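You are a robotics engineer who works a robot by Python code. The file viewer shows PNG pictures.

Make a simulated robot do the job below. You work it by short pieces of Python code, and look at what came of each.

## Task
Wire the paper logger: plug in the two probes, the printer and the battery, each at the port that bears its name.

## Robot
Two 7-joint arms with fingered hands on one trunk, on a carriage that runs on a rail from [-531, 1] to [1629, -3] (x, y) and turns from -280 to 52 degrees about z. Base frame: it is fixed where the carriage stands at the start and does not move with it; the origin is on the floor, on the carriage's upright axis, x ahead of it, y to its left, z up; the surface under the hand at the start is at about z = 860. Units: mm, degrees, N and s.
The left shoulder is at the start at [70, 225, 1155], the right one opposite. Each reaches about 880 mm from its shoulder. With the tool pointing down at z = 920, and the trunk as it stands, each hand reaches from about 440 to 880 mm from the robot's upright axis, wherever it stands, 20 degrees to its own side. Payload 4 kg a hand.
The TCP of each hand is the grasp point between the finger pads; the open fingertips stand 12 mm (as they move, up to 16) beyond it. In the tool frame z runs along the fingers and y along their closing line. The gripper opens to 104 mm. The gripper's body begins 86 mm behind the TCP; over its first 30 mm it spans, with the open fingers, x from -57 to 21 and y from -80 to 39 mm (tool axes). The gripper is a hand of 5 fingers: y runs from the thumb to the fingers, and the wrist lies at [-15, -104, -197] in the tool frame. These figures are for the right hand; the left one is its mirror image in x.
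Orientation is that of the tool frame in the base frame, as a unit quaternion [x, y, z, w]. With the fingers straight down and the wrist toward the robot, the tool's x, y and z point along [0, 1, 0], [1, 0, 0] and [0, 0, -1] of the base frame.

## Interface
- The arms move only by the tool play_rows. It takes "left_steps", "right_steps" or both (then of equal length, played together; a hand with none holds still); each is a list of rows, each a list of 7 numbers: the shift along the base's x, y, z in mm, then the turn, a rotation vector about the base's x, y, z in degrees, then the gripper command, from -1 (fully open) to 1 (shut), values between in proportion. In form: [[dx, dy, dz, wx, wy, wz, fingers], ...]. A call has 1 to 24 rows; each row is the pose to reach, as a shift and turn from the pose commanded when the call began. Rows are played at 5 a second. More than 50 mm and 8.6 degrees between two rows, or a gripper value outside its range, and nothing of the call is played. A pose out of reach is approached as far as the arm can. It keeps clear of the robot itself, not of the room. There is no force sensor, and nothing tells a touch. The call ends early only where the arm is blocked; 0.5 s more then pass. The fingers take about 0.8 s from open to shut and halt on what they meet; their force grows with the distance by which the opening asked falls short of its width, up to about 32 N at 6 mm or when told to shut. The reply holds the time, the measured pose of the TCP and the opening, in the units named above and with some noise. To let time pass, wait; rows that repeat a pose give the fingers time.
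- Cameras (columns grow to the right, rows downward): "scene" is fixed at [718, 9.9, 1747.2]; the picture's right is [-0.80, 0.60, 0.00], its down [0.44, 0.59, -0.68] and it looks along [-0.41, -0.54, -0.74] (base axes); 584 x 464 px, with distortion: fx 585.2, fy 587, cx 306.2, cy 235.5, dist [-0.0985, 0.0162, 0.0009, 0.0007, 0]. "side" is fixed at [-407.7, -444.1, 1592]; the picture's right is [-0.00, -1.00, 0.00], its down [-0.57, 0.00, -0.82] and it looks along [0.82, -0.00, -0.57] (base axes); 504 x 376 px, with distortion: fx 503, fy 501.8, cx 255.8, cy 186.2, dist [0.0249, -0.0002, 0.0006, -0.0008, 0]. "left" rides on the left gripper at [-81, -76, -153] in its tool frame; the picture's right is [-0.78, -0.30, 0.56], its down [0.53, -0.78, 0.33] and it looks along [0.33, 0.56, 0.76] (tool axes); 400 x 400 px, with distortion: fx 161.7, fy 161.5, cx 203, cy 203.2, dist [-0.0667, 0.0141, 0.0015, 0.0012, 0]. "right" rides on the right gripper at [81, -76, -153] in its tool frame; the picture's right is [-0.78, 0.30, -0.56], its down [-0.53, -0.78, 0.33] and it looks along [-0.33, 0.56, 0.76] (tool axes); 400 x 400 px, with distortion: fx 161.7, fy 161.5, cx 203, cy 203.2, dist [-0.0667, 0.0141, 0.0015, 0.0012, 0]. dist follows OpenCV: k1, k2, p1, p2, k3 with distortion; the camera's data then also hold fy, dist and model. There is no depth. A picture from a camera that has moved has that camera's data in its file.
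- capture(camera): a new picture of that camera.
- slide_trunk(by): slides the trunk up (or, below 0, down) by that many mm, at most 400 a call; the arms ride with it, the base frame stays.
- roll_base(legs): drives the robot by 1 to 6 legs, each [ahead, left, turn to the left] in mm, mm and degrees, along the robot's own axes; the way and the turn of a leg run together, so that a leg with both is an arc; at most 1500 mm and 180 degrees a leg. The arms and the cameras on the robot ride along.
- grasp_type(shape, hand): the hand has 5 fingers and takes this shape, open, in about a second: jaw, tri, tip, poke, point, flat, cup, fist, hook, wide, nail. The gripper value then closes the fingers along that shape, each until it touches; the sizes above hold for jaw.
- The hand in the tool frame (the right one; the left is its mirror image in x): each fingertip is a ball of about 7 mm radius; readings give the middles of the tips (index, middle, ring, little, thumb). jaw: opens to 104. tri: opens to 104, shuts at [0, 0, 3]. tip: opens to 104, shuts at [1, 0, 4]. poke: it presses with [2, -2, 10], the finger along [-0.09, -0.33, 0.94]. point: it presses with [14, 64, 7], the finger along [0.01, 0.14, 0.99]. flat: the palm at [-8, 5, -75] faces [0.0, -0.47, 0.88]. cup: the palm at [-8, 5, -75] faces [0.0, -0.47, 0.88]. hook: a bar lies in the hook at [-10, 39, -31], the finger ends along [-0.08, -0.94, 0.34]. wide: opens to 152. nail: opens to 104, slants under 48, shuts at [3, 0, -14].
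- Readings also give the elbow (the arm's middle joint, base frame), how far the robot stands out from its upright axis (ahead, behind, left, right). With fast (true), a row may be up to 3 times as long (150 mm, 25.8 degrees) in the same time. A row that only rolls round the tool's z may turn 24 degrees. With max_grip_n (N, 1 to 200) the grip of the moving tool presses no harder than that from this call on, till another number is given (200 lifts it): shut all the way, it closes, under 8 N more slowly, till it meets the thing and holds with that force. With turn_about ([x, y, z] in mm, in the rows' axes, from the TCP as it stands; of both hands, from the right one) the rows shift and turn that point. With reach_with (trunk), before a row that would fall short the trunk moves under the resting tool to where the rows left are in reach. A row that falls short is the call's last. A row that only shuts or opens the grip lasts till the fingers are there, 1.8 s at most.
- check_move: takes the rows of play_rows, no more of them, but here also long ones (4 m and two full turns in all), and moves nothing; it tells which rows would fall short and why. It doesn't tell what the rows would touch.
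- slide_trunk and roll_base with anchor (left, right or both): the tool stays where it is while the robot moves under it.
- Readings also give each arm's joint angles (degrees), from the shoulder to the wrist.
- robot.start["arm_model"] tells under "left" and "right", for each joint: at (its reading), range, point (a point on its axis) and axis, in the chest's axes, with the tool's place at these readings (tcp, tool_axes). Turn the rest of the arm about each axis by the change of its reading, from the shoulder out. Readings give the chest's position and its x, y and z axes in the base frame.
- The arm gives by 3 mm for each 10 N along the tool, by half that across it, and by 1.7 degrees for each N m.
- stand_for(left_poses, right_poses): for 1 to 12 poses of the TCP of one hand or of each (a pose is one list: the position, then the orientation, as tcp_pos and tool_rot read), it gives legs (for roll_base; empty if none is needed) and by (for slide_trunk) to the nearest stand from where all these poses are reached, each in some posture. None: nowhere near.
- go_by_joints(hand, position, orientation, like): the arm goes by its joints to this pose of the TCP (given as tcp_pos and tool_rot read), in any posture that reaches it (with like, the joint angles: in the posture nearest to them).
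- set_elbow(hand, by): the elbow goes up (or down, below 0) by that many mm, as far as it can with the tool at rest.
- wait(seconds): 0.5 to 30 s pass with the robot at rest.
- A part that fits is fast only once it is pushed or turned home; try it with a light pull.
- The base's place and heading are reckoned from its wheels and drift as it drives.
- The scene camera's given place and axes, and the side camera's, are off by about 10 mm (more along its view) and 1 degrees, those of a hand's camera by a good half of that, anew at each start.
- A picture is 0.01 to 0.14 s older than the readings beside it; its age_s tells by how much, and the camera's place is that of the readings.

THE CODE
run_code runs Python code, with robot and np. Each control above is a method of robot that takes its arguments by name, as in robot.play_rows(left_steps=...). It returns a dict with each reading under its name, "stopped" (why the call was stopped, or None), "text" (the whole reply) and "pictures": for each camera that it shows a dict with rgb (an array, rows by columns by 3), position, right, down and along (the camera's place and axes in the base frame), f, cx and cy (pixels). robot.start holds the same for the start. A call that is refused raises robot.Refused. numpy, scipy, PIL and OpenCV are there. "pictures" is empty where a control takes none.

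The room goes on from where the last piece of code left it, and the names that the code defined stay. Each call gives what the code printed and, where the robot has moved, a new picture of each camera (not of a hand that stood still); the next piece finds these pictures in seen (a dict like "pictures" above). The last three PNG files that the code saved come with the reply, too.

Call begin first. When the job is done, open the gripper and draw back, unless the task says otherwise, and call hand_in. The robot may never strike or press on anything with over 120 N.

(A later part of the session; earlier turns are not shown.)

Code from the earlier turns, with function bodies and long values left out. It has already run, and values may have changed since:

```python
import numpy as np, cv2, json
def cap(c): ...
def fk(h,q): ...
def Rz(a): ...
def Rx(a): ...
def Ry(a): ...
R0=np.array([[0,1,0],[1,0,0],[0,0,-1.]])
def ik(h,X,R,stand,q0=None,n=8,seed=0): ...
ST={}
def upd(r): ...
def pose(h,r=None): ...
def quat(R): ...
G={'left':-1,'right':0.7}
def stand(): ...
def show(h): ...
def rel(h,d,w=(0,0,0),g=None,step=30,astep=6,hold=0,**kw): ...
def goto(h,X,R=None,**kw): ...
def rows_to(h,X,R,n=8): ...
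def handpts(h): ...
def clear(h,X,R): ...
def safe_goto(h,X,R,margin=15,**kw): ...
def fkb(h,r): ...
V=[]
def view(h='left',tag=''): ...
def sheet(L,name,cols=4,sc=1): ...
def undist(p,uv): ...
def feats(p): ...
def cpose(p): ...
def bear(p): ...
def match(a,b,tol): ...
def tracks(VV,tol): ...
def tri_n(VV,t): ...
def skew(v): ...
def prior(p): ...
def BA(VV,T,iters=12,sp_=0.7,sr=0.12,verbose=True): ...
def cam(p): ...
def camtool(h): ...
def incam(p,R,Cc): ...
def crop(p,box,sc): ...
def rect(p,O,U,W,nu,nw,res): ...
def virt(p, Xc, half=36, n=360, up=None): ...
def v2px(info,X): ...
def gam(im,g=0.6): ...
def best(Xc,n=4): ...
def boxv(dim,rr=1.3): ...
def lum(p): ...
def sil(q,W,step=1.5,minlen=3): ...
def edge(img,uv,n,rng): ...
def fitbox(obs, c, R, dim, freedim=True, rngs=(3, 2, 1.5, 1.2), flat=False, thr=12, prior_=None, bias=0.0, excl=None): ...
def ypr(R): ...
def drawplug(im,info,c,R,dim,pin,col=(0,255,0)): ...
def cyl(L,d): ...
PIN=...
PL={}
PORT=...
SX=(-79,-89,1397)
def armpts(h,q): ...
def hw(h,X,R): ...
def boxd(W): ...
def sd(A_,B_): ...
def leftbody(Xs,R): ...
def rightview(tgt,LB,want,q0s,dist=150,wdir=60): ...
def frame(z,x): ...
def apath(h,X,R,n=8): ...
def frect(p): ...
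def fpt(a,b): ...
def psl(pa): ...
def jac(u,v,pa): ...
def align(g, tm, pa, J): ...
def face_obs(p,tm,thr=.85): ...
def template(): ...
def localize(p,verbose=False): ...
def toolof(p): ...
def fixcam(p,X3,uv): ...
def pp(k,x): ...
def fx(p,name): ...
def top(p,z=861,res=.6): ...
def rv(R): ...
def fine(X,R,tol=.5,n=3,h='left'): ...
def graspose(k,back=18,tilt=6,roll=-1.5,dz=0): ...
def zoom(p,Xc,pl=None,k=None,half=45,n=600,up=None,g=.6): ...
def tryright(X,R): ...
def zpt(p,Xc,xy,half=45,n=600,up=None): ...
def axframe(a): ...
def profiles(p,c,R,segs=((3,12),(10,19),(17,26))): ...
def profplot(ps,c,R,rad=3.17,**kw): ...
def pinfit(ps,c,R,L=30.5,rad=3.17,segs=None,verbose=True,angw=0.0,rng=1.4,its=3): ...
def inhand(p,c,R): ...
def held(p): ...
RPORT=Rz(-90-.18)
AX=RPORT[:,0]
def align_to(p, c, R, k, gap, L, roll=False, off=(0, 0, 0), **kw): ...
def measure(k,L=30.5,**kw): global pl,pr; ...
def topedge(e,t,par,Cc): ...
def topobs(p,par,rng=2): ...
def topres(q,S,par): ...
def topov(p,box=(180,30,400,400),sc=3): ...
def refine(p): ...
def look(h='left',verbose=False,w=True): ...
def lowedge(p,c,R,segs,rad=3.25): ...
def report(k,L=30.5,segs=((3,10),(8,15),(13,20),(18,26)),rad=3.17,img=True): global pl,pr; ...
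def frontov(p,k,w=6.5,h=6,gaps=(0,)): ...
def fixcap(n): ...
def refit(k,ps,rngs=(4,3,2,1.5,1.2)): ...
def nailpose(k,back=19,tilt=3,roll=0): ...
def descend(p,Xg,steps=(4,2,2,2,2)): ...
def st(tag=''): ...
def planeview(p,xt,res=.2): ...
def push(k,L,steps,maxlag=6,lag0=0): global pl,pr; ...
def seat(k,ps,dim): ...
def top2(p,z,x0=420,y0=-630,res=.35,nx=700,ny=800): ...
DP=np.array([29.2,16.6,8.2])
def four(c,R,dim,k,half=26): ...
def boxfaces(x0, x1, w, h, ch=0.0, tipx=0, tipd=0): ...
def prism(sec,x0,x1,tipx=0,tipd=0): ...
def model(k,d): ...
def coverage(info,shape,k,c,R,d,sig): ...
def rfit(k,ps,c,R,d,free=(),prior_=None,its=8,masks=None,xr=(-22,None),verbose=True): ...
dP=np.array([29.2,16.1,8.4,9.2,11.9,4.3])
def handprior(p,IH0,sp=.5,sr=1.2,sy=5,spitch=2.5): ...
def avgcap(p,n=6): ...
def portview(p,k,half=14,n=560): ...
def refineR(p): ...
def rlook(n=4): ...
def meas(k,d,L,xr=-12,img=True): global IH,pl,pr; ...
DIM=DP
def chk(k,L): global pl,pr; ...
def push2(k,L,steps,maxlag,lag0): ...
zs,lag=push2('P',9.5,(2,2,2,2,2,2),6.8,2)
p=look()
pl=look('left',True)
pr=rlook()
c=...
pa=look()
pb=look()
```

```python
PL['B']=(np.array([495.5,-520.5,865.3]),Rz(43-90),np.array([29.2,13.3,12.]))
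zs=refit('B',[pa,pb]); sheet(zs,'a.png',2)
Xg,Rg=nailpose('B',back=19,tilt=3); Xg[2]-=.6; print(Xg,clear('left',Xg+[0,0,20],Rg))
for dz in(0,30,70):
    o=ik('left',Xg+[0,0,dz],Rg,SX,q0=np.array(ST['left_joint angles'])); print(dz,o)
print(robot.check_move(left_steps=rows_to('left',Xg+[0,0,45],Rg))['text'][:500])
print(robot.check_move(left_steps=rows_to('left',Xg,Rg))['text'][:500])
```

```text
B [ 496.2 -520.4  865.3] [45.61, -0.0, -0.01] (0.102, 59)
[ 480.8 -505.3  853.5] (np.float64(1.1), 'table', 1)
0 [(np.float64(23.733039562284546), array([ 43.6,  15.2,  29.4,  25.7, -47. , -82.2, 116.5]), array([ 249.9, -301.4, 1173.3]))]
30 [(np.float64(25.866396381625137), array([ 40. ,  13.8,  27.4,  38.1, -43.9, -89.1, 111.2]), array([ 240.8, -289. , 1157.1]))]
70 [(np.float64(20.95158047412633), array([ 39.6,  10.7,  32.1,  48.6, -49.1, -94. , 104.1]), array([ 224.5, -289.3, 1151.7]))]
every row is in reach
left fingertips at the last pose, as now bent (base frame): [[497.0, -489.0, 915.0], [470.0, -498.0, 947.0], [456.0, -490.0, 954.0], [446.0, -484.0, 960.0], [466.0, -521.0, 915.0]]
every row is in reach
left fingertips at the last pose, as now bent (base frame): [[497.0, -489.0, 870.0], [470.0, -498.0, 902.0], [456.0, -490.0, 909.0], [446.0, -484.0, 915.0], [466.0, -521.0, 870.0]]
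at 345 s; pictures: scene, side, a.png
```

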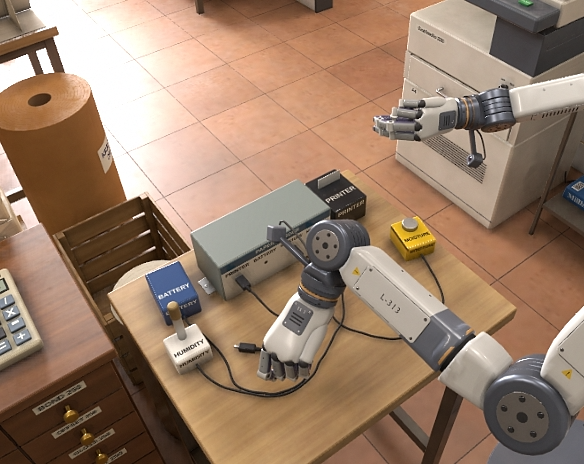

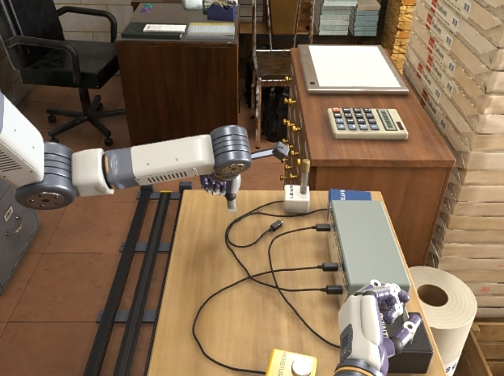

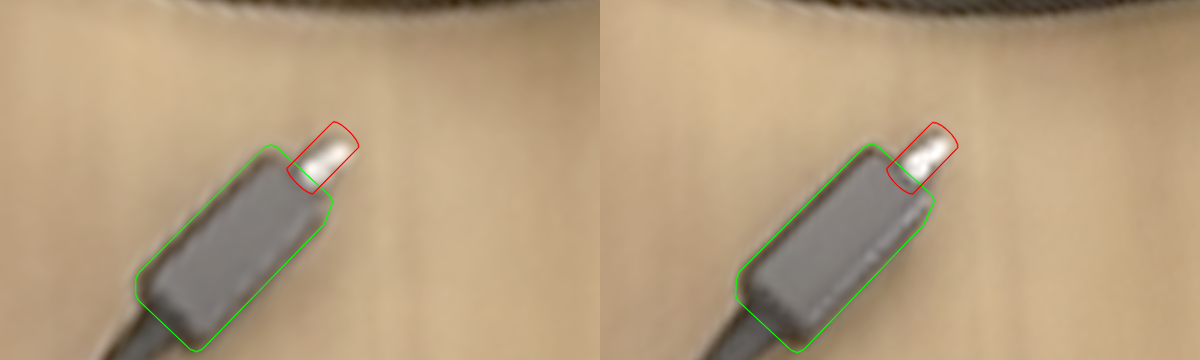

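```python
_,_,dB,outs=rfit('B',[V[i] for i in(14,15,8,7,30)],[474.1,-457.7,865.1],Rz(-96.6),[29,13,11.5,9.5,5.5,5.5],free=(0,1,2,3),its=6,xr=(-34,None))
G['left']=0.5
goto('left',Xg+[0,8,65],Rg,step=15); goto('left',Xg+[0,0,26],Rg,step=10); p=fine(Xg+[0,0,24],Rg,n=2,tol=.8); st()
rel('left',Xg+[0,0,5]-p['tool'][0],step=5); p=look(); print(p['tool'][0]-Xg)
rel('left',(*(Xg-p['tool'][0])[:2]*.7,-2)); p=look()
p,lag=descend(p,Xg,(2,1.5,1.5,1.5))
sheet([zoom(p,PL['B'][0],up=PL['B'][1][:,0]),zoom(p,PL['B'][0],PL['B'],'B',up=PL['B'][1][:,0])],'a.png',2)
```

```text
fit [474.05, -457.68, 864.85] [-7.36, 0.45, 1.04] [28.97, 13.06, 12.48, 9.07, 5.5, 5.5] last step [0.0, -0.05, 0.05, -0.15, 0.02, -0.02, -0.01, 0.08, -0.1, -0.07] sd [0.07, 0.1, 0.1, 0.55, 0.33, 0.35, 0.12, 0.12, 0.14, 0.23] [2.9, 3.3, 2.6, 2.7, 4.0]
 err [0.36, -0.1, -2.65] [-0.09, -0.18, -0.08] sd [0.31, 0.35, 0.39]
 err [0.07, -0.06, 0.69] [0.17, 0.21, -0.09] sd [0.33, 0.42, 0.39]
 25.5 [[-1.8, 20.1, -13.2], [-1.8, -21.4, -14.8]]
[-0.5  0.5  5.6]
 z [0.49, 0.24, 1.91] lag 0.9 [[-1.8, 20.1, -13.2], [-1.8, -21.4, -14.8]]
 z [1.26, -0.33, 0.48] lag 0.97 [[-1.8, 20.1, -13.2], [-1.8, -21.4, -14.8]]
 z [1.65, 0.21, -0.23] lag 1.76 [[-1.6, 19.9, -14.0], [-1.8, -21.4, -14.8]]
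at 355 s; pictures: scene, left, side, a.png
```

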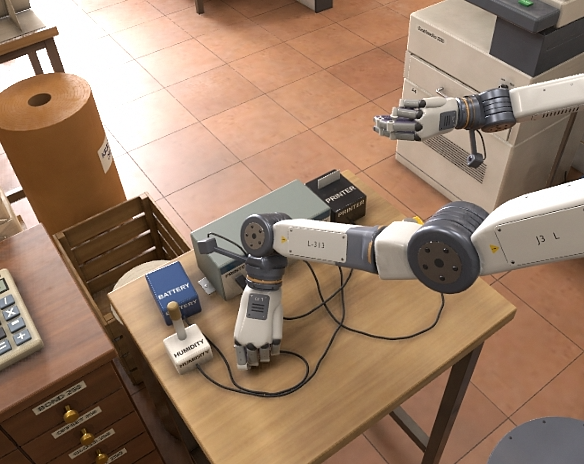

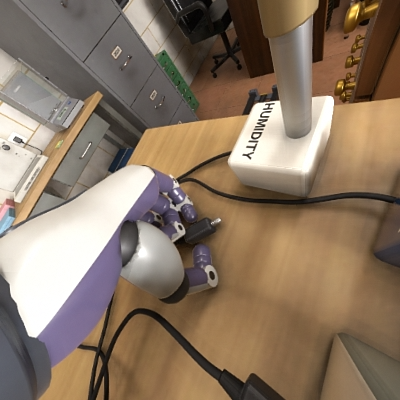

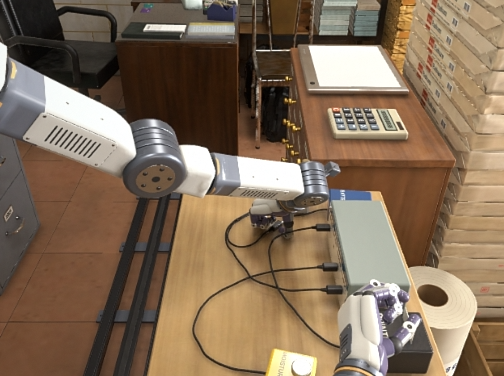

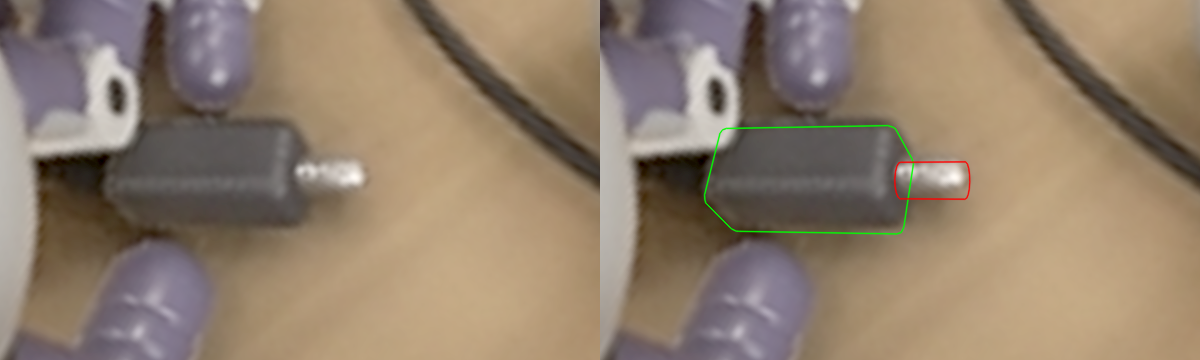

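```python
rel('left',(-1.2,.5,0.5)); 
rel('left',(0,0,0),g=1,hold=3,max_grip_n=5); p1=look(); st(p1['tool'][0]-Xg)
rel('left',(0,0,0),g=1,hold=3,max_grip_n=15); p2=look(); st(p2['tool'][0]-Xg)
rel('left',(0,0,18),step=4); p3_=look(); st(p3_['tool'][0]-Xg)
sheet([gam(crop(p,(165,190,250,270),6)[0]) for p in(p1,p2,p3_)],'a.png',3)
```

```text
[-0.5  1.3 -0.1] 9.4 [[-2.9, 10.1, -12.8], [-2.8, -13.8, -14.6]]
[-0.6  1.7 -0.2] 8.3 [[-4.4, 11.4, -13.5], [-1.3, -14.0, -14.8]]
[-0.3  1.5 17. ] 8.1 [[-4.4, 11.4, -13.5], [-1.3, -14.0, -14.8]]
at 362 s; pictures: scene, left, side, a.png
```

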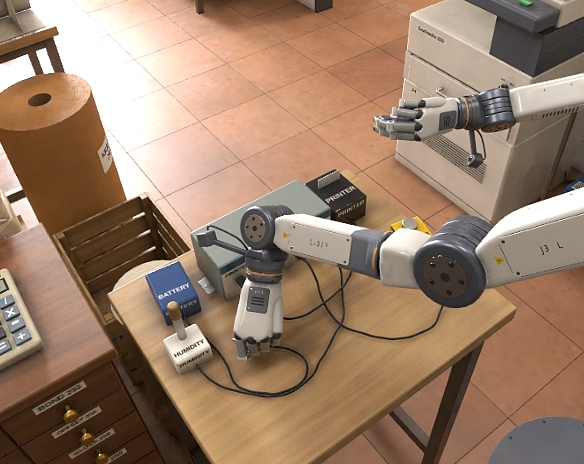

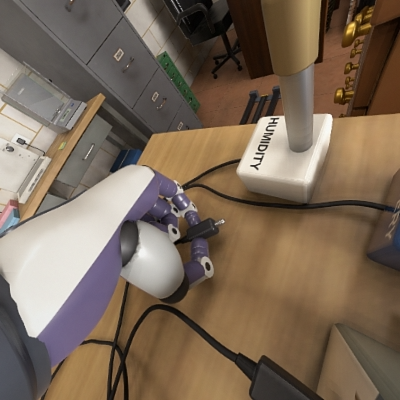

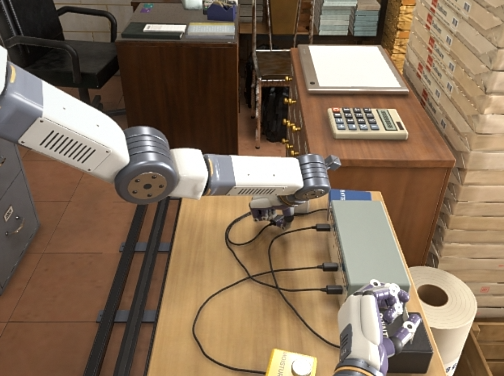

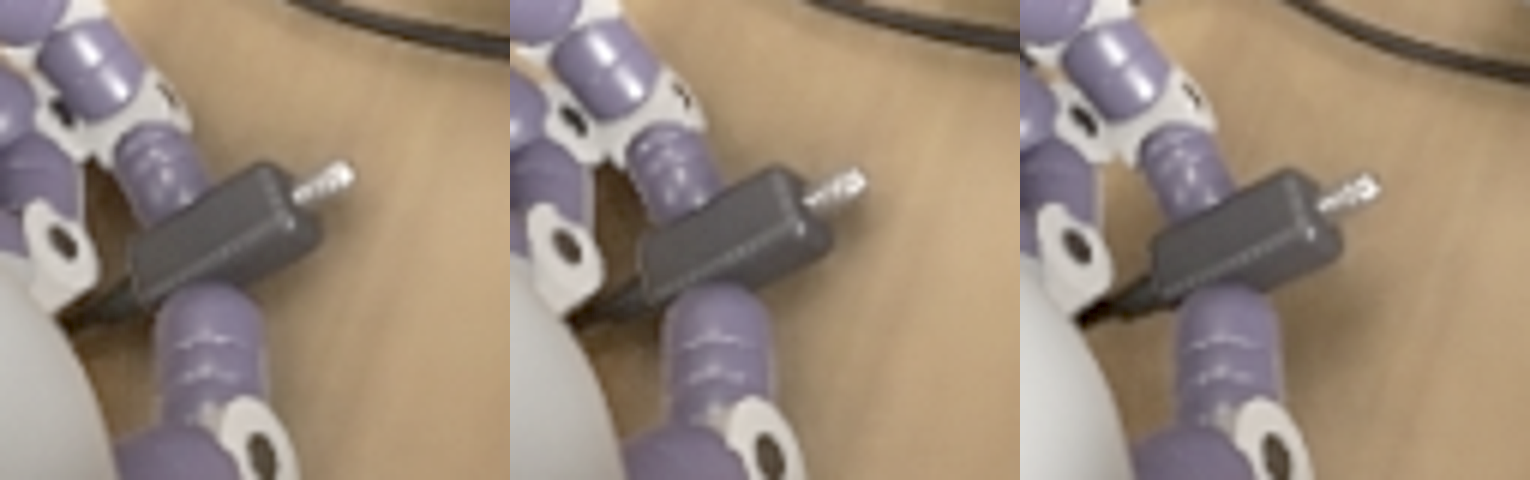

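```python
rel('left',(-3,10,50),step=8); st()
Rh=Rx(-3)@R0
safe_goto('left',(420,-495,922),Rh,step=8,astep=4); st()
goto('left',(368,-520,920),Rh,step=8); goto('left',(367.5,-540,903),Rh,step=6); st()
LB=leftbody([PORT['B']+[0,24,-12],PORT['B']+[0,80,-5]],Rh); tgt=PORT['B']+[0,12,0]
res=rightview(tgt,LB,(1,-.2,-.33),[np.array(ST['right_joint angles'],float),np.array([52,-10,-70,38,5,22,-32.]),np.array([47,-6,-74,55,-15,-10,10.])],wdir=120)
for r_ in res: print(round(r_[0]),r_[1],'X',r_[2],'cam',r_[4],'L',round(r_[5]),r_[6],'pen',round(r_[7],1),'dir',r_[8]*10,'z',r_[3][:,2]*10,'x',r_[3][:,0]*10)
X_,R_=res[0][2],Rz(2)@res[0][3]; a=tryright(X_,R_)
if a and a[0]>22: safe_goto('right',X_,R_,step=20)
pr=look('right',True); print(refineR(pr)); pl=look('left',True); Xt,Rt=pl['tool']
c0=Xt+Rt@[-24,-1.5,-12]; R_p=Rt@np.array([[-1,0,0],[0,1,0],[0,0,-1.]]); DB=np.array([29,13,12.]); dB=np.array([29,13,12,9.2,5.5,5.5]); PIN['B']=cyl(9.3,5.5)
four(c0,R_p,DB,'B',half=32)
```

```text
6.4 [[-10.1, 8.7, -13.0], [-1.3, -14.0, -14.8]]
 7.7 [[-6.7, 10.0, -14.0], [-5.1, -14.2, -15.0]]
 7.8 [[-6.8, 10.1, -12.8], [-5.1, -14.2, -15.0]]
313 [ 47.1 -10.5 -63.9  38.   21.   15.8 -33.3] X [ 153.6 -692.7 1045.7] cam [  74.5 -541.9 1004.8] L 316 [-0.9 -0.9] pen 0.2 dir [ 9.3 -2.1 -3.1] z [ 3.3 -8.6 -3.8] x [ 4.   5.  -7.7]
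343 [ 51.  -10.9 -70.2  39.1 -23.6  -1.5  13.9] X [ 149.3 -694.6 1017. ] cam [  70.2 -538.5 1010.9] L 322 [-0.4 -0.9] pen 0.0 dir [ 9.2 -2.2 -3.2] z [ 1.8 -8.3 -5.3] x [ 2.2  5.6 -8. ]
457 [ 46.5  -0.7 -70.   53.   21.8  21.1 -43.9] X [ 138.5 -661.6 1087.7] cam [  38.7 -540.2 1010.5] L 351 [-0.9 -0.8] pen 0.2 dir [ 9.4 -2.  -2.9] z [ 4.3 -8.9 -1.4] x [ 3.1  2.9 -9. ]
arm clearance (72, 116) hand (np.float64(60.3), 'moi', 18) cam [  69.2 -544.7 1004.8]
right loc n 165 face 3 shift [-0.39, -1.37, -0.23] sd [0.25, 0.14, 0.17]
[0. 0. 0.]
left loc n 69 face 0 shift [-0.68, 0.67, -0.95] sd [0.57, 0.35, 0.37]
at 373 s; pictures: scene, right, left, side, a.png
```

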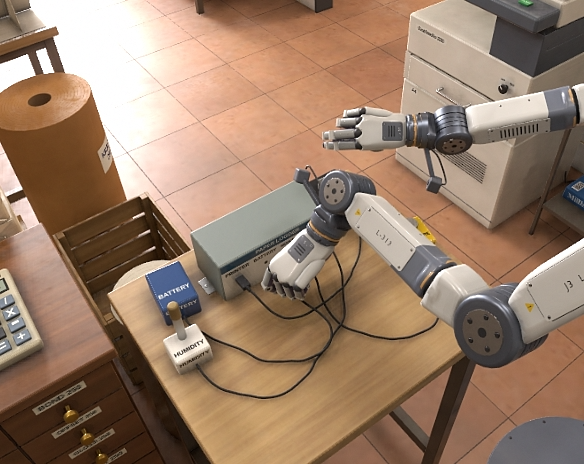

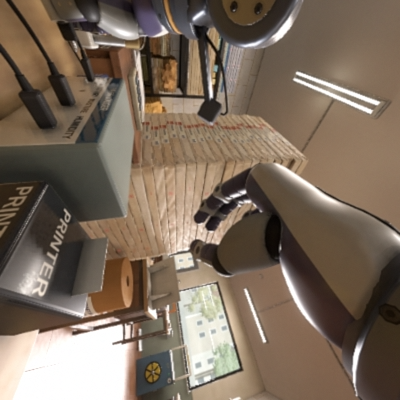

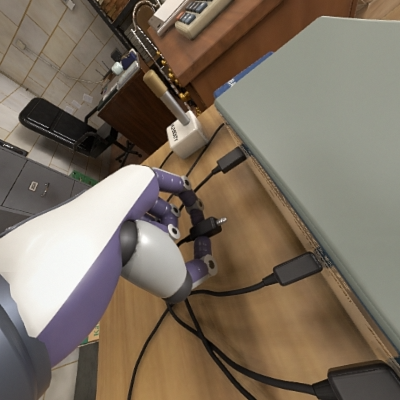

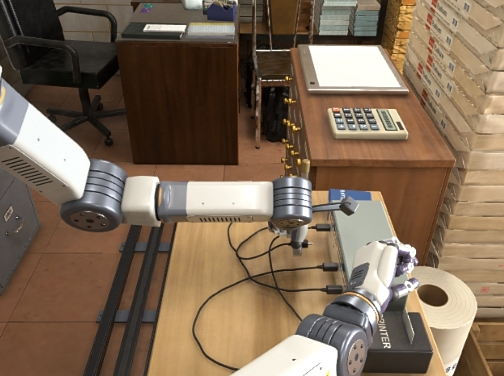

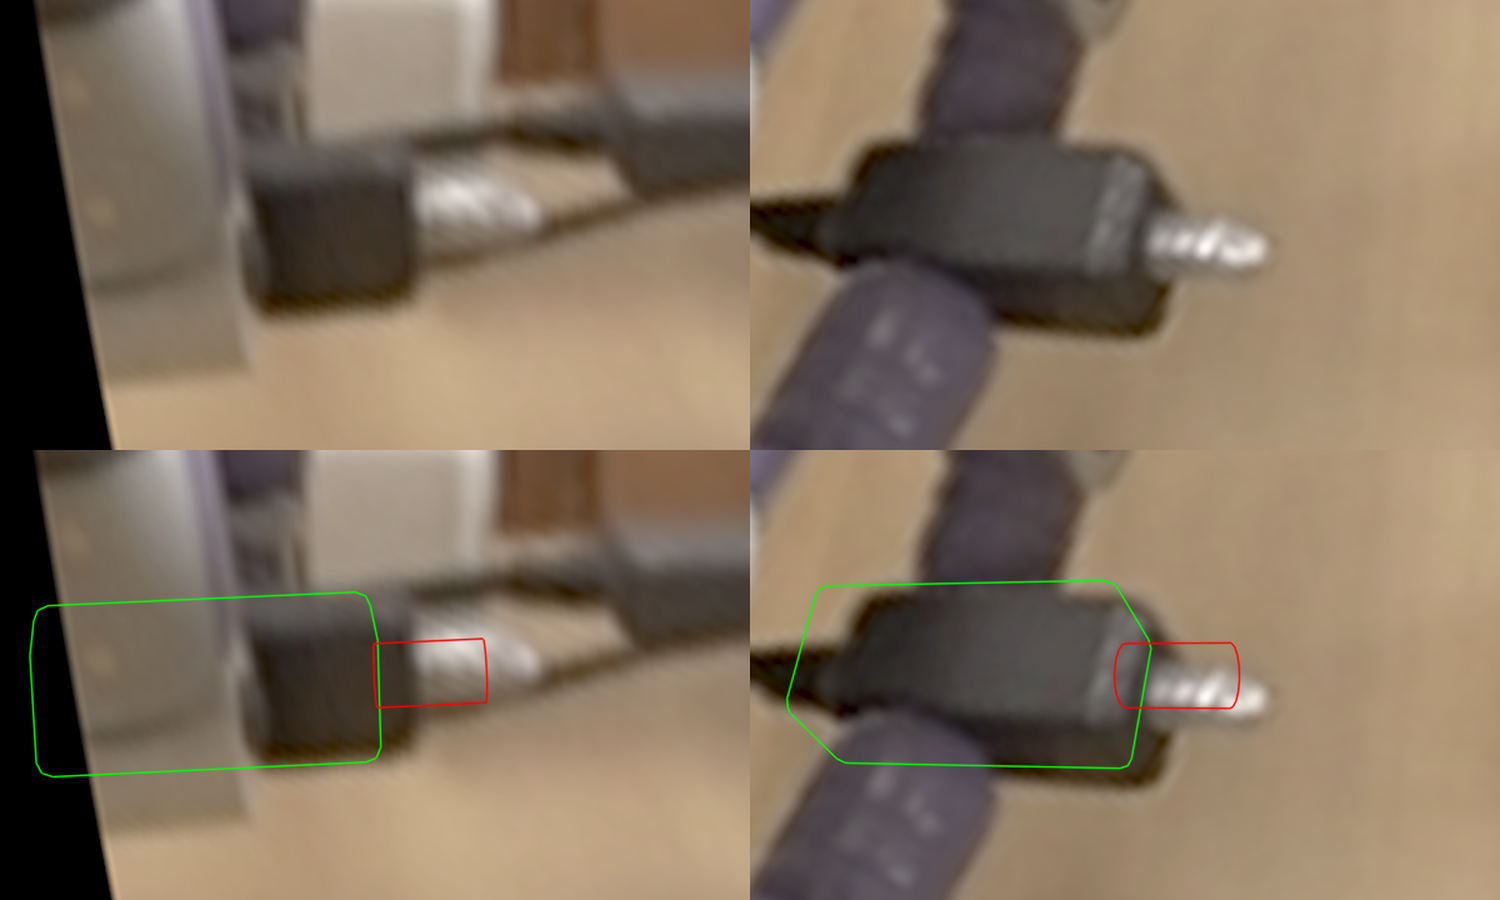

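```python
c,R,_,outs=rfit('B',[pr,pl],c0+R_p@[3,-1.5,0.5],R_p@Rz(-3)@Ry(-3),dB,its=10,xr=(-14,None)); IH=inhand(pl,c,R); IH0=IH; print(IH[0],ypr(R0@IH[1]))
align_to(pl,c,R,'B',18,9.3,step=6,astep=2)
pr=look('right',True); print(refineR(pr)); PRC=(pr['Rw'],pr['C']); pr=avgcap(pr,4); pl=look(); c,R=held(pl); print('pred',c+R[:,0]*9.3-PORT['B'],ypr(R))
c,R,_,outs=rfit('B',[pr,pl],c,R,dB,its=8,xr=(-14,None)); IH=inhand(pl,c,R); print('meas',c+R[:,0]*9.3-PORT['B'],IH[0],ypr(R0@IH[1])); st()
sheet(outs,'b.png',1,3); four(c,R,DB,'B',half=32); sheet(portview(pr,'B'),'c.png',2)
```

```text
fit [364.57, -567.58, 917.91] [-3.22, 4.06, 0.55] [29.0, 13.0, 12.0, 9.2, 5.5, 5.5] last step [-0.0, 0.0, -0.01, 0.01, -0.09, -0.06] sd [0.07, 0.09, 0.09, 0.72, 0.49, 0.52] [4.3, 2.7]
[-27.5  -4.  -13.3] [-3.14, 1.35, 0.17]
move [1.39, -24.77, -7.65] [4.06, -0.01, 3.04]
right loc n 128 face 2 shift [-0.4, -1.37, -0.24] sd [0.26, 0.14, 0.18]
[-0.   0.  -0.1]
pred [-1.  17.7  1.3] [-0.1, 0.29, 0.15]
fit [366.95, -592.96, 908.34] [-0.41, -0.02, -1.31] [29.0, 13.0, 12.0, 9.2, 5.5, 5.5] last step [0.01, -0.02, 0.04, 0.12, -0.09, -0.06] sd [0.07, 0.1, 0.13, 1.01, 0.73, 0.58] [6.5, 2.5]
meas [-0.4 18.5  0. ] [-26.8  -3.4 -12. ] [-3.45, 1.05, -1.28]
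 7.1 [[-7.7, 10.0, -12.7], [-5.2, -14.0, -15.0]]
at 375 s; pictures: scene, left, side, b.png, a.png, c.png
```

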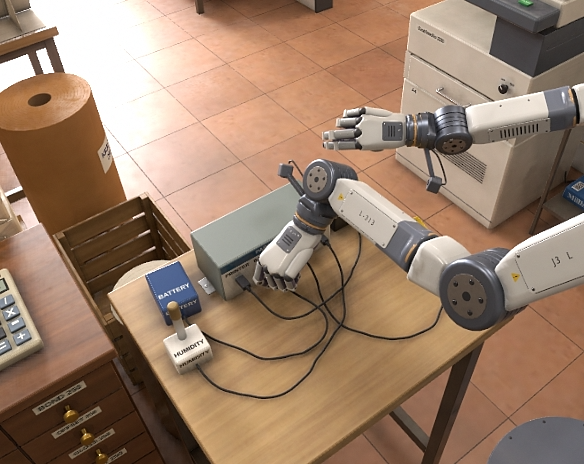

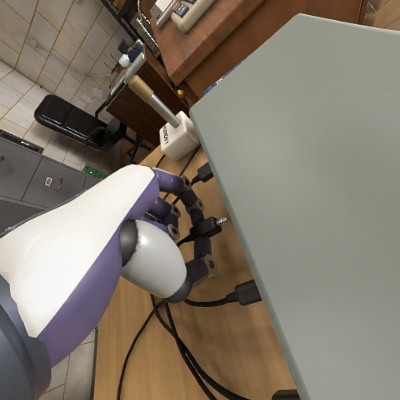

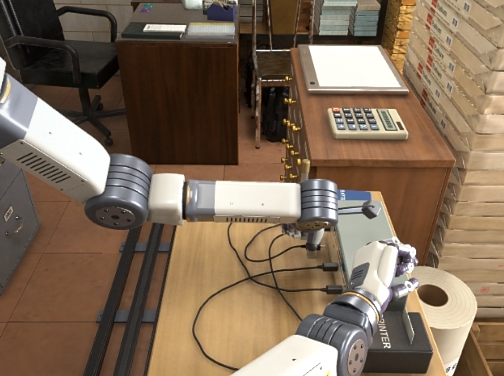

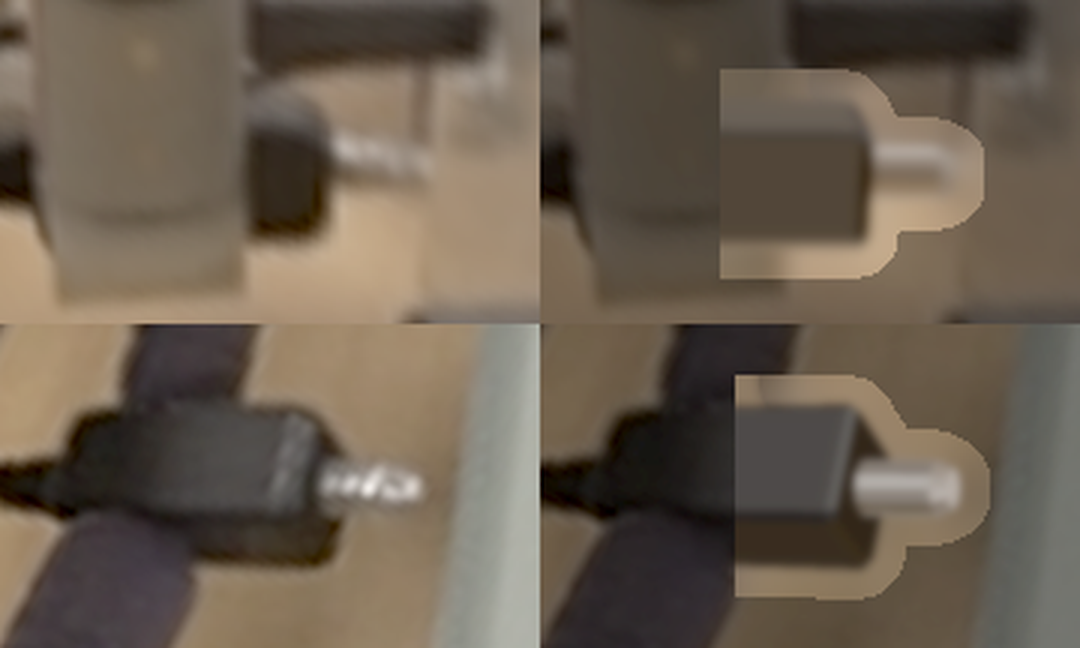

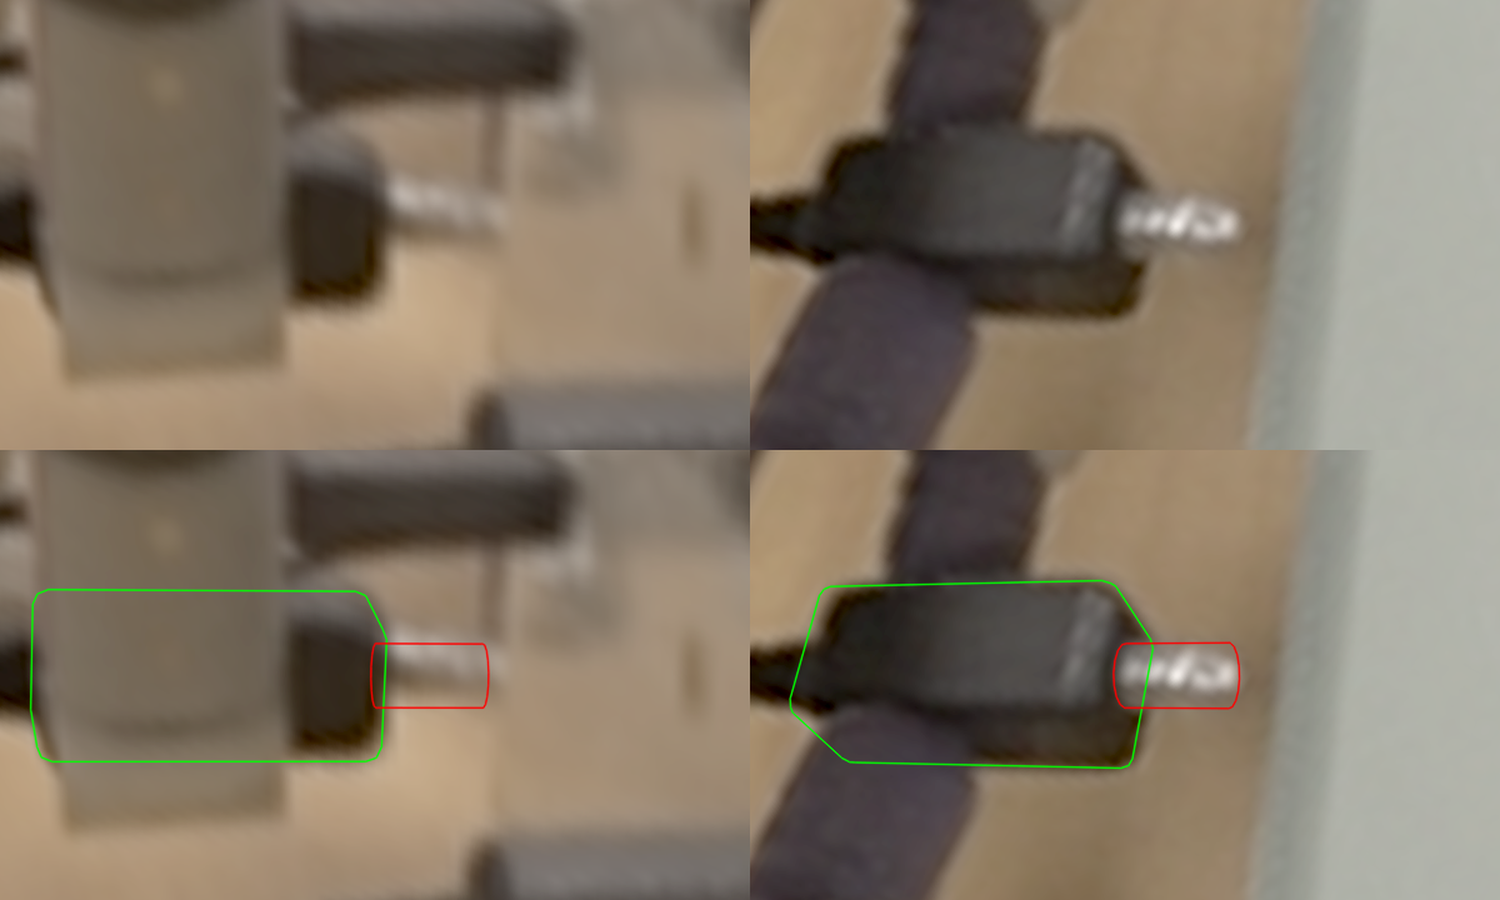

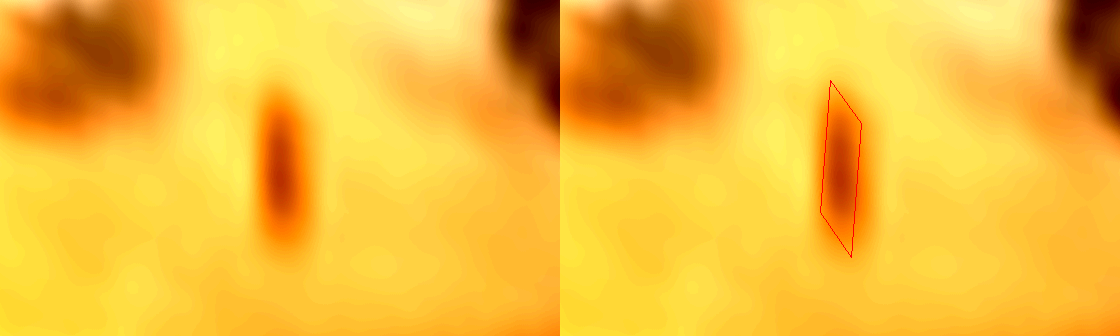

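```python
IH=IH0; c,R=held(pl)
mk=lambda info,sh:np.arange(sh[1])[None].repeat(sh[0],0)>v2px(info,c-R[:,0]*5)[0,0]
c,R,_,outs=rfit('B',[pr,pl],c,R,dB,its=8,xr=(-20,None),masks=[mk,None],prior_=handprior(pl,IH0,sp=2,sr=3,spitch=1.5)); IH=inhand(pl,c,R); print('meas',c+R[:,0]*9.3-PORT['B'],IH[0],ypr(R0@IH[1]))
DIM=DB
align_to(pl,c,R,'B',3,9.3,step=4,astep=2); c,R,e=chk('B',9.3)
for i in range(2):
    if max(abs(e[0]),abs(e[2]))>.55: rel('left',(-e[0]*.6,0,-e[2]*.6)); c,R,e=chk('B',9.3)
four(c,R,DB,'B',half=32)
```

```text
fit [366.75, -593.08, 908.64] [-0.93, 0.42, -1.14] [29.0, 13.0, 12.0, 9.2, 5.5, 5.5] last step [-0.0, 0.0, 0.01, 0.25, 0.0, 0.05] sd [0.09, 0.12, 0.17, 0.9, 0.68, 0.53] [2.8, 3.7]
meas [-0.7 18.4  0.4] [-26.9  -3.6 -12.3] [-3.98, 1.48, -1.11]
move [0.26, -15.29, -0.12] [0.42, -0.0, 0.75]
tip-port [1.07, 3.79, -0.54] [0.05, -0.05, -0.9] 7.1 [[-7.7, 10.0, -12.7], [-5.2, -14.0, -15.0]]
tip-port [0.35, 2.98, -0.58] [0.04, -0.01, -0.89] 7.1 [[-7.7, 10.0, -12.7], [-5.2, -14.0, -15.0]]
tip-port [0.46, 2.85, 0.21] [0.08, -0.03, -0.87] 7.1 [[-7.7, 10.0, -12.7], [-5.2, -14.0, -15.0]]
at 379 s; pictures: scene, left, side, a.png
```

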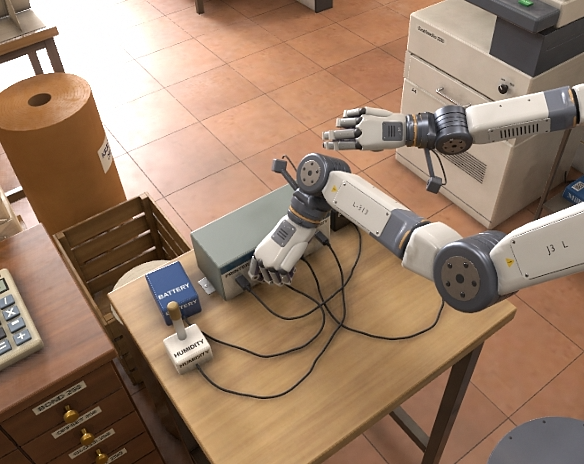

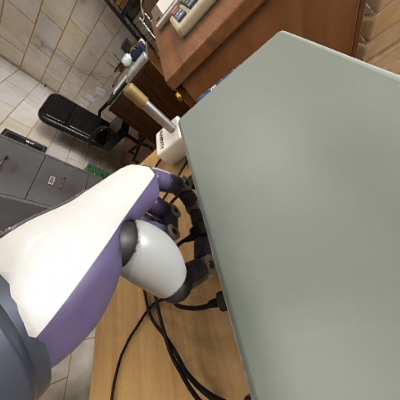

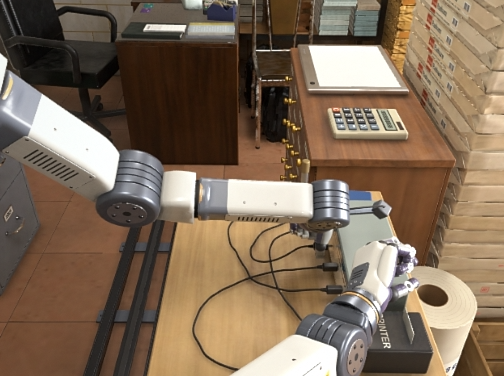

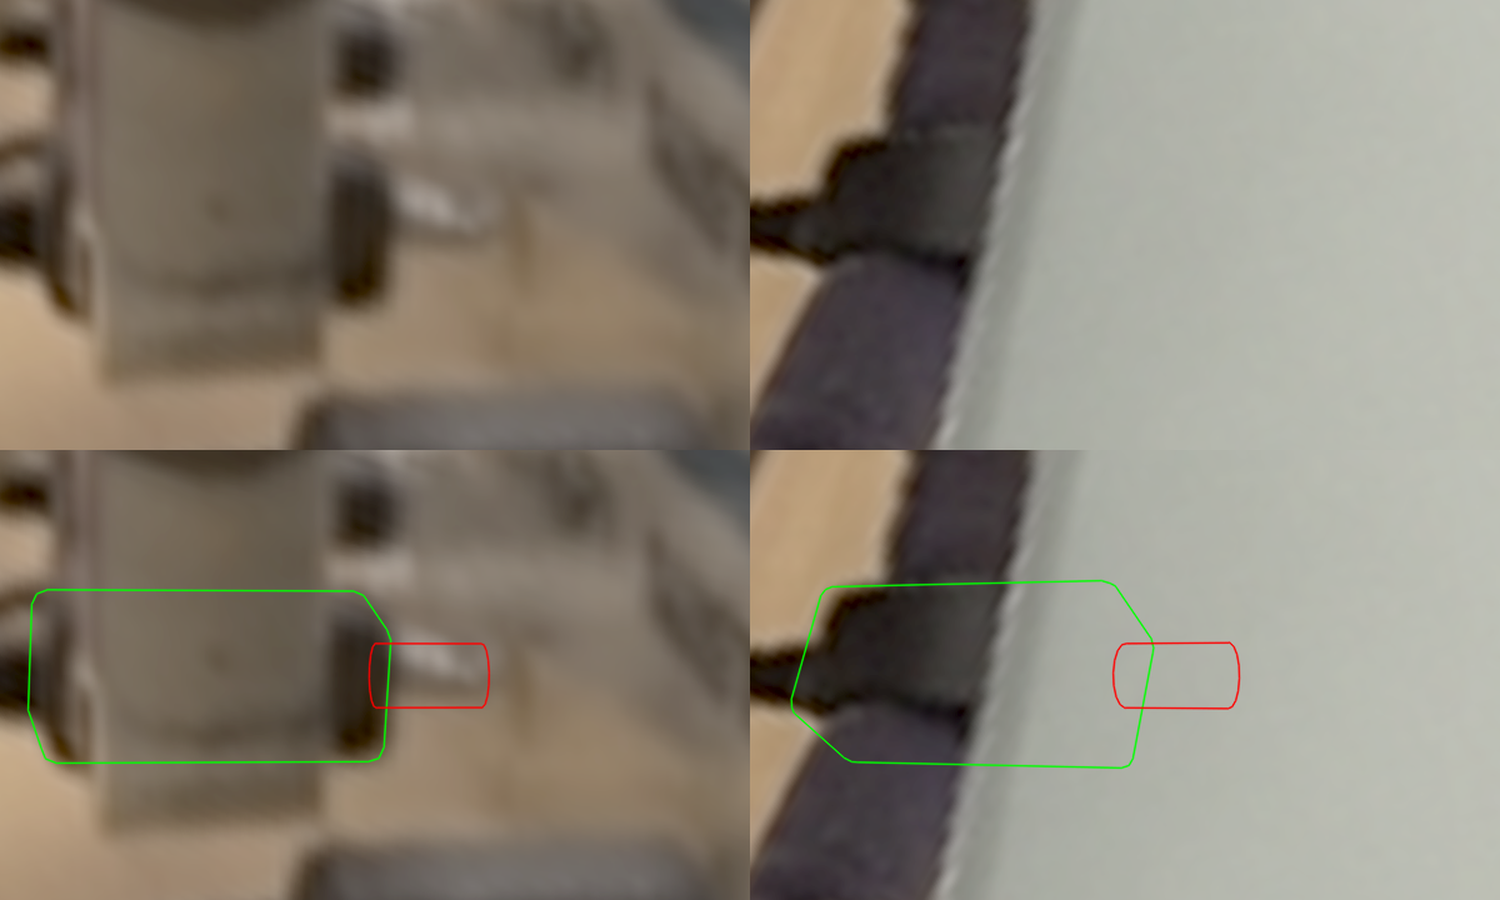

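```python
rel('left',AX*2+[-.2,0,-.6],step=1); c,R,e=chk('B',9.3)
zs,lag=push2('B',9.3,(2.5,2.5,2),3,0); sheet(zs,'a.png',2)
```

```text
tip-port [0.13, 0.86, -0.8] [0.1, -0.06, -0.9] 7.1 [[-7.7, 10.0, -12.7], [-5.2, -14.0, -15.0]]
tip-port [0.14, -0.03, -0.07] [0.11, -0.11, -0.94] 7.0 [[-8.5, 10.0, -13.3], [-5.2, -14.0, -15.0]]
   lag 1.6
tip-port [0.15, -2.13, -0.83] [0.15, -0.01, -0.91] 6.8 [[-8.1, 8.7, -13.8], [-5.2, -14.0, -15.0]]
   lag 2.0
tip-port [-0.09, -3.21, -0.78] [0.09, 0.01, -0.92] 6.8 [[-8.1, 8.7, -13.8], [-4.8, -14.7, -15.2]]
   lag 2.9
at 384 s; pictures: scene, left, side, a.png
```

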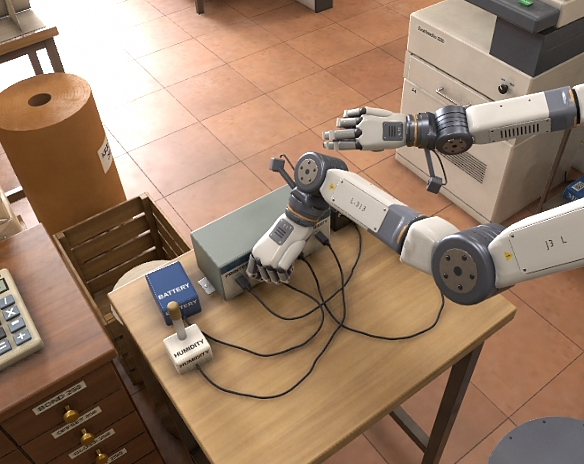

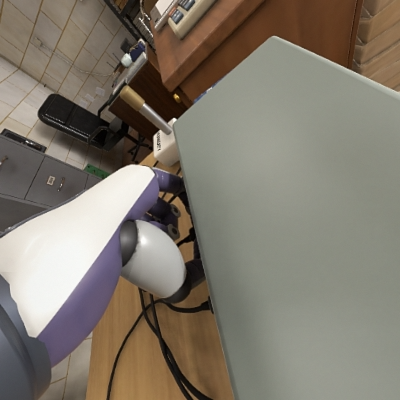

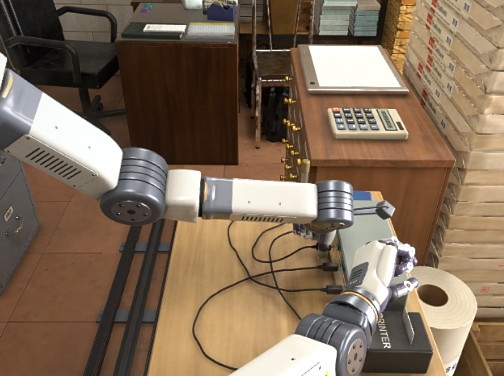

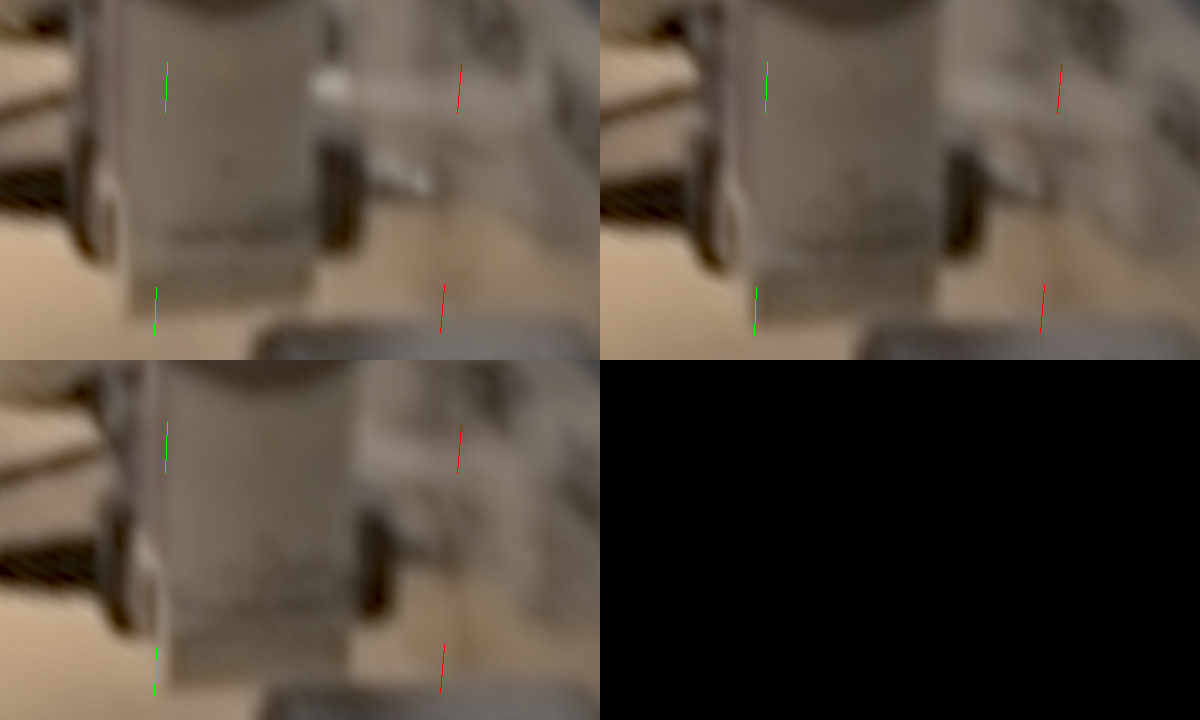

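```python
rel('left',(0,0,.4),max_grip_n=21)
zs,lag=push2('B',9.3,(2,2,2,2,2,2),6.3,lag); sheet(zs,'a.png',2)
```

```text
tip-port [-1.1, -5.01, -1.07] [0.02, -0.0, -0.9] 6.7 [[-5.0, 9.8, -12.6], [-4.8, -14.7, -15.2]]
   lag 3.1
tip-port [-0.62, -6.28, -0.84] [0.11, -0.08, -0.88] 6.7 [[-5.0, 9.8, -12.6], [-3.7, -13.8, -14.6]]
   lag 3.9
tip-port [0.01, -7.4, -0.82] [0.07, -0.05, -0.85] 6.6 [[-5.0, 9.8, -12.6], [-4.1, -12.9, -14.1]]
   lag 4.7
tip-port [-0.06, -9.94, -0.34] [0.12, -0.06, -0.86] 6.6 [[-5.0, 9.8, -12.6], [-4.1, -12.9, -14.1]]
   lag 4.2
tip-port [-0.79, -11.06, -0.52] [0.15, -0.05, -0.84] 6.6 [[-5.0, 9.8, -12.6], [-4.1, -12.9, -14.1]]
   lag 5.1
tip-port [-0.72, -11.94, 0.32] [0.2, -0.17, -0.88] 6.6 [[-5.0, 9.8, -12.6], [-4.1, -12.9, -14.1]]
   lag 6.2
at 392 s; pictures: scene, left, side, a.png
```

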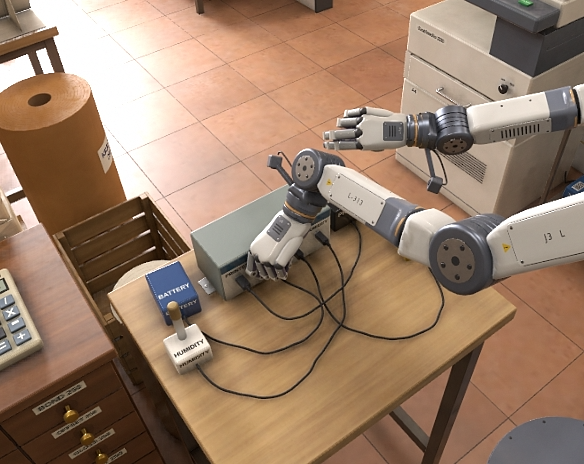

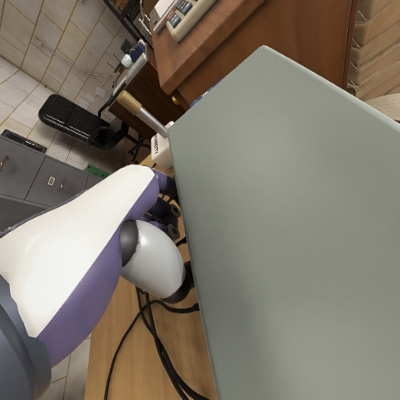

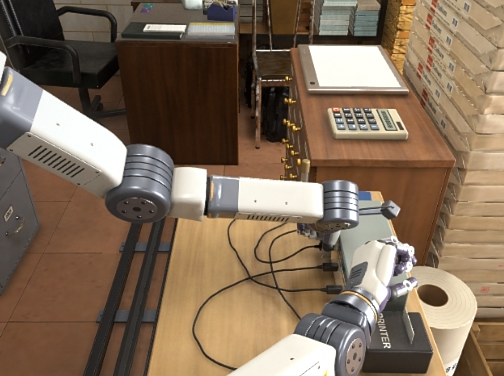

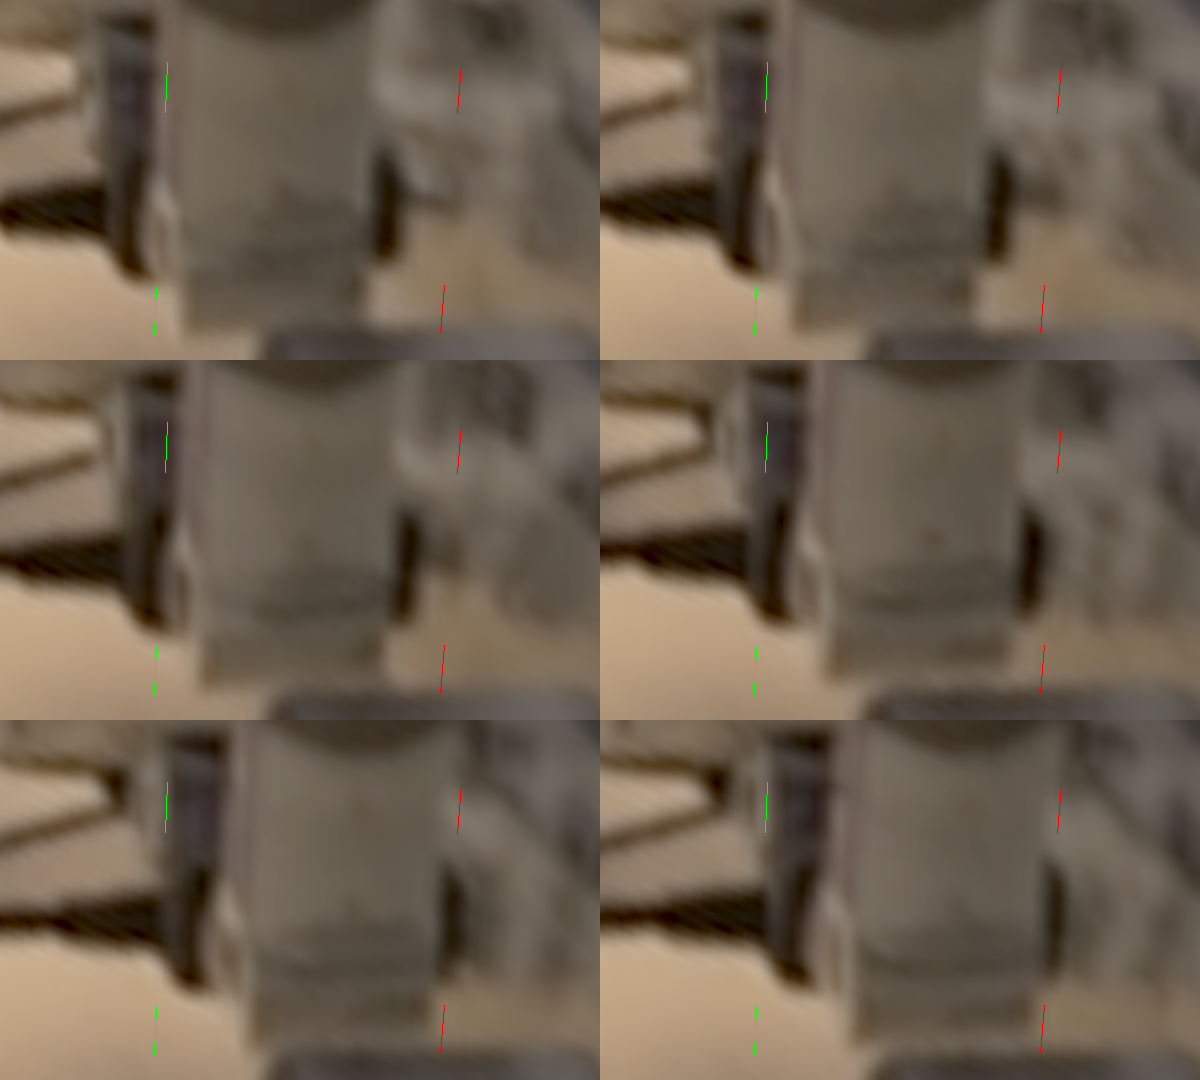

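```python
rel('left',-AX*(lag),step=2); c,R,e=chk('B',9.3)
rel('left',(0,0,0),g=0.58,hold=4); p=look(); st(held(p)[0]-PORT['B'])
rel('left',(0,3,12),step=3); rel('left',(0,10,32),step=8)
goto('left',(380,-520,955),Rx(-20)@R0,step=15); pl=look('left',True); pr=look('right',True); print(refineR(pr)); pr=avgcap(pr,4)
sheet([frontov(pr,k,w=8 if k=='P' else 6.5,h=4 if k=='P' else 6,gaps=(0,29)) for k in 'HMBP'],'a.png',2)
```

```text
tip-port [-0.21, -10.98, -0.24] [-0.08, 0.06, -0.9] 6.7 [[-5.0, 9.8, -12.6], [-4.1, -12.9, -14.1]]
[ 0.1 -1.7  0.1] 22.0 [[-3.3, 18.5, -14.1], [-3.2, -19.0, -15.3]]
left loc n 108 face 5 shift [0.61, -0.05, -0.25] sd [0.06, 0.11, 0.21]
right loc n 183 face 3 shift [-0.53, 0.43, -0.29] sd [0.28, 0.15, 0.18]
[0. 0. 0.]
at 401 s; pictures: scene, left, side, a.png
```

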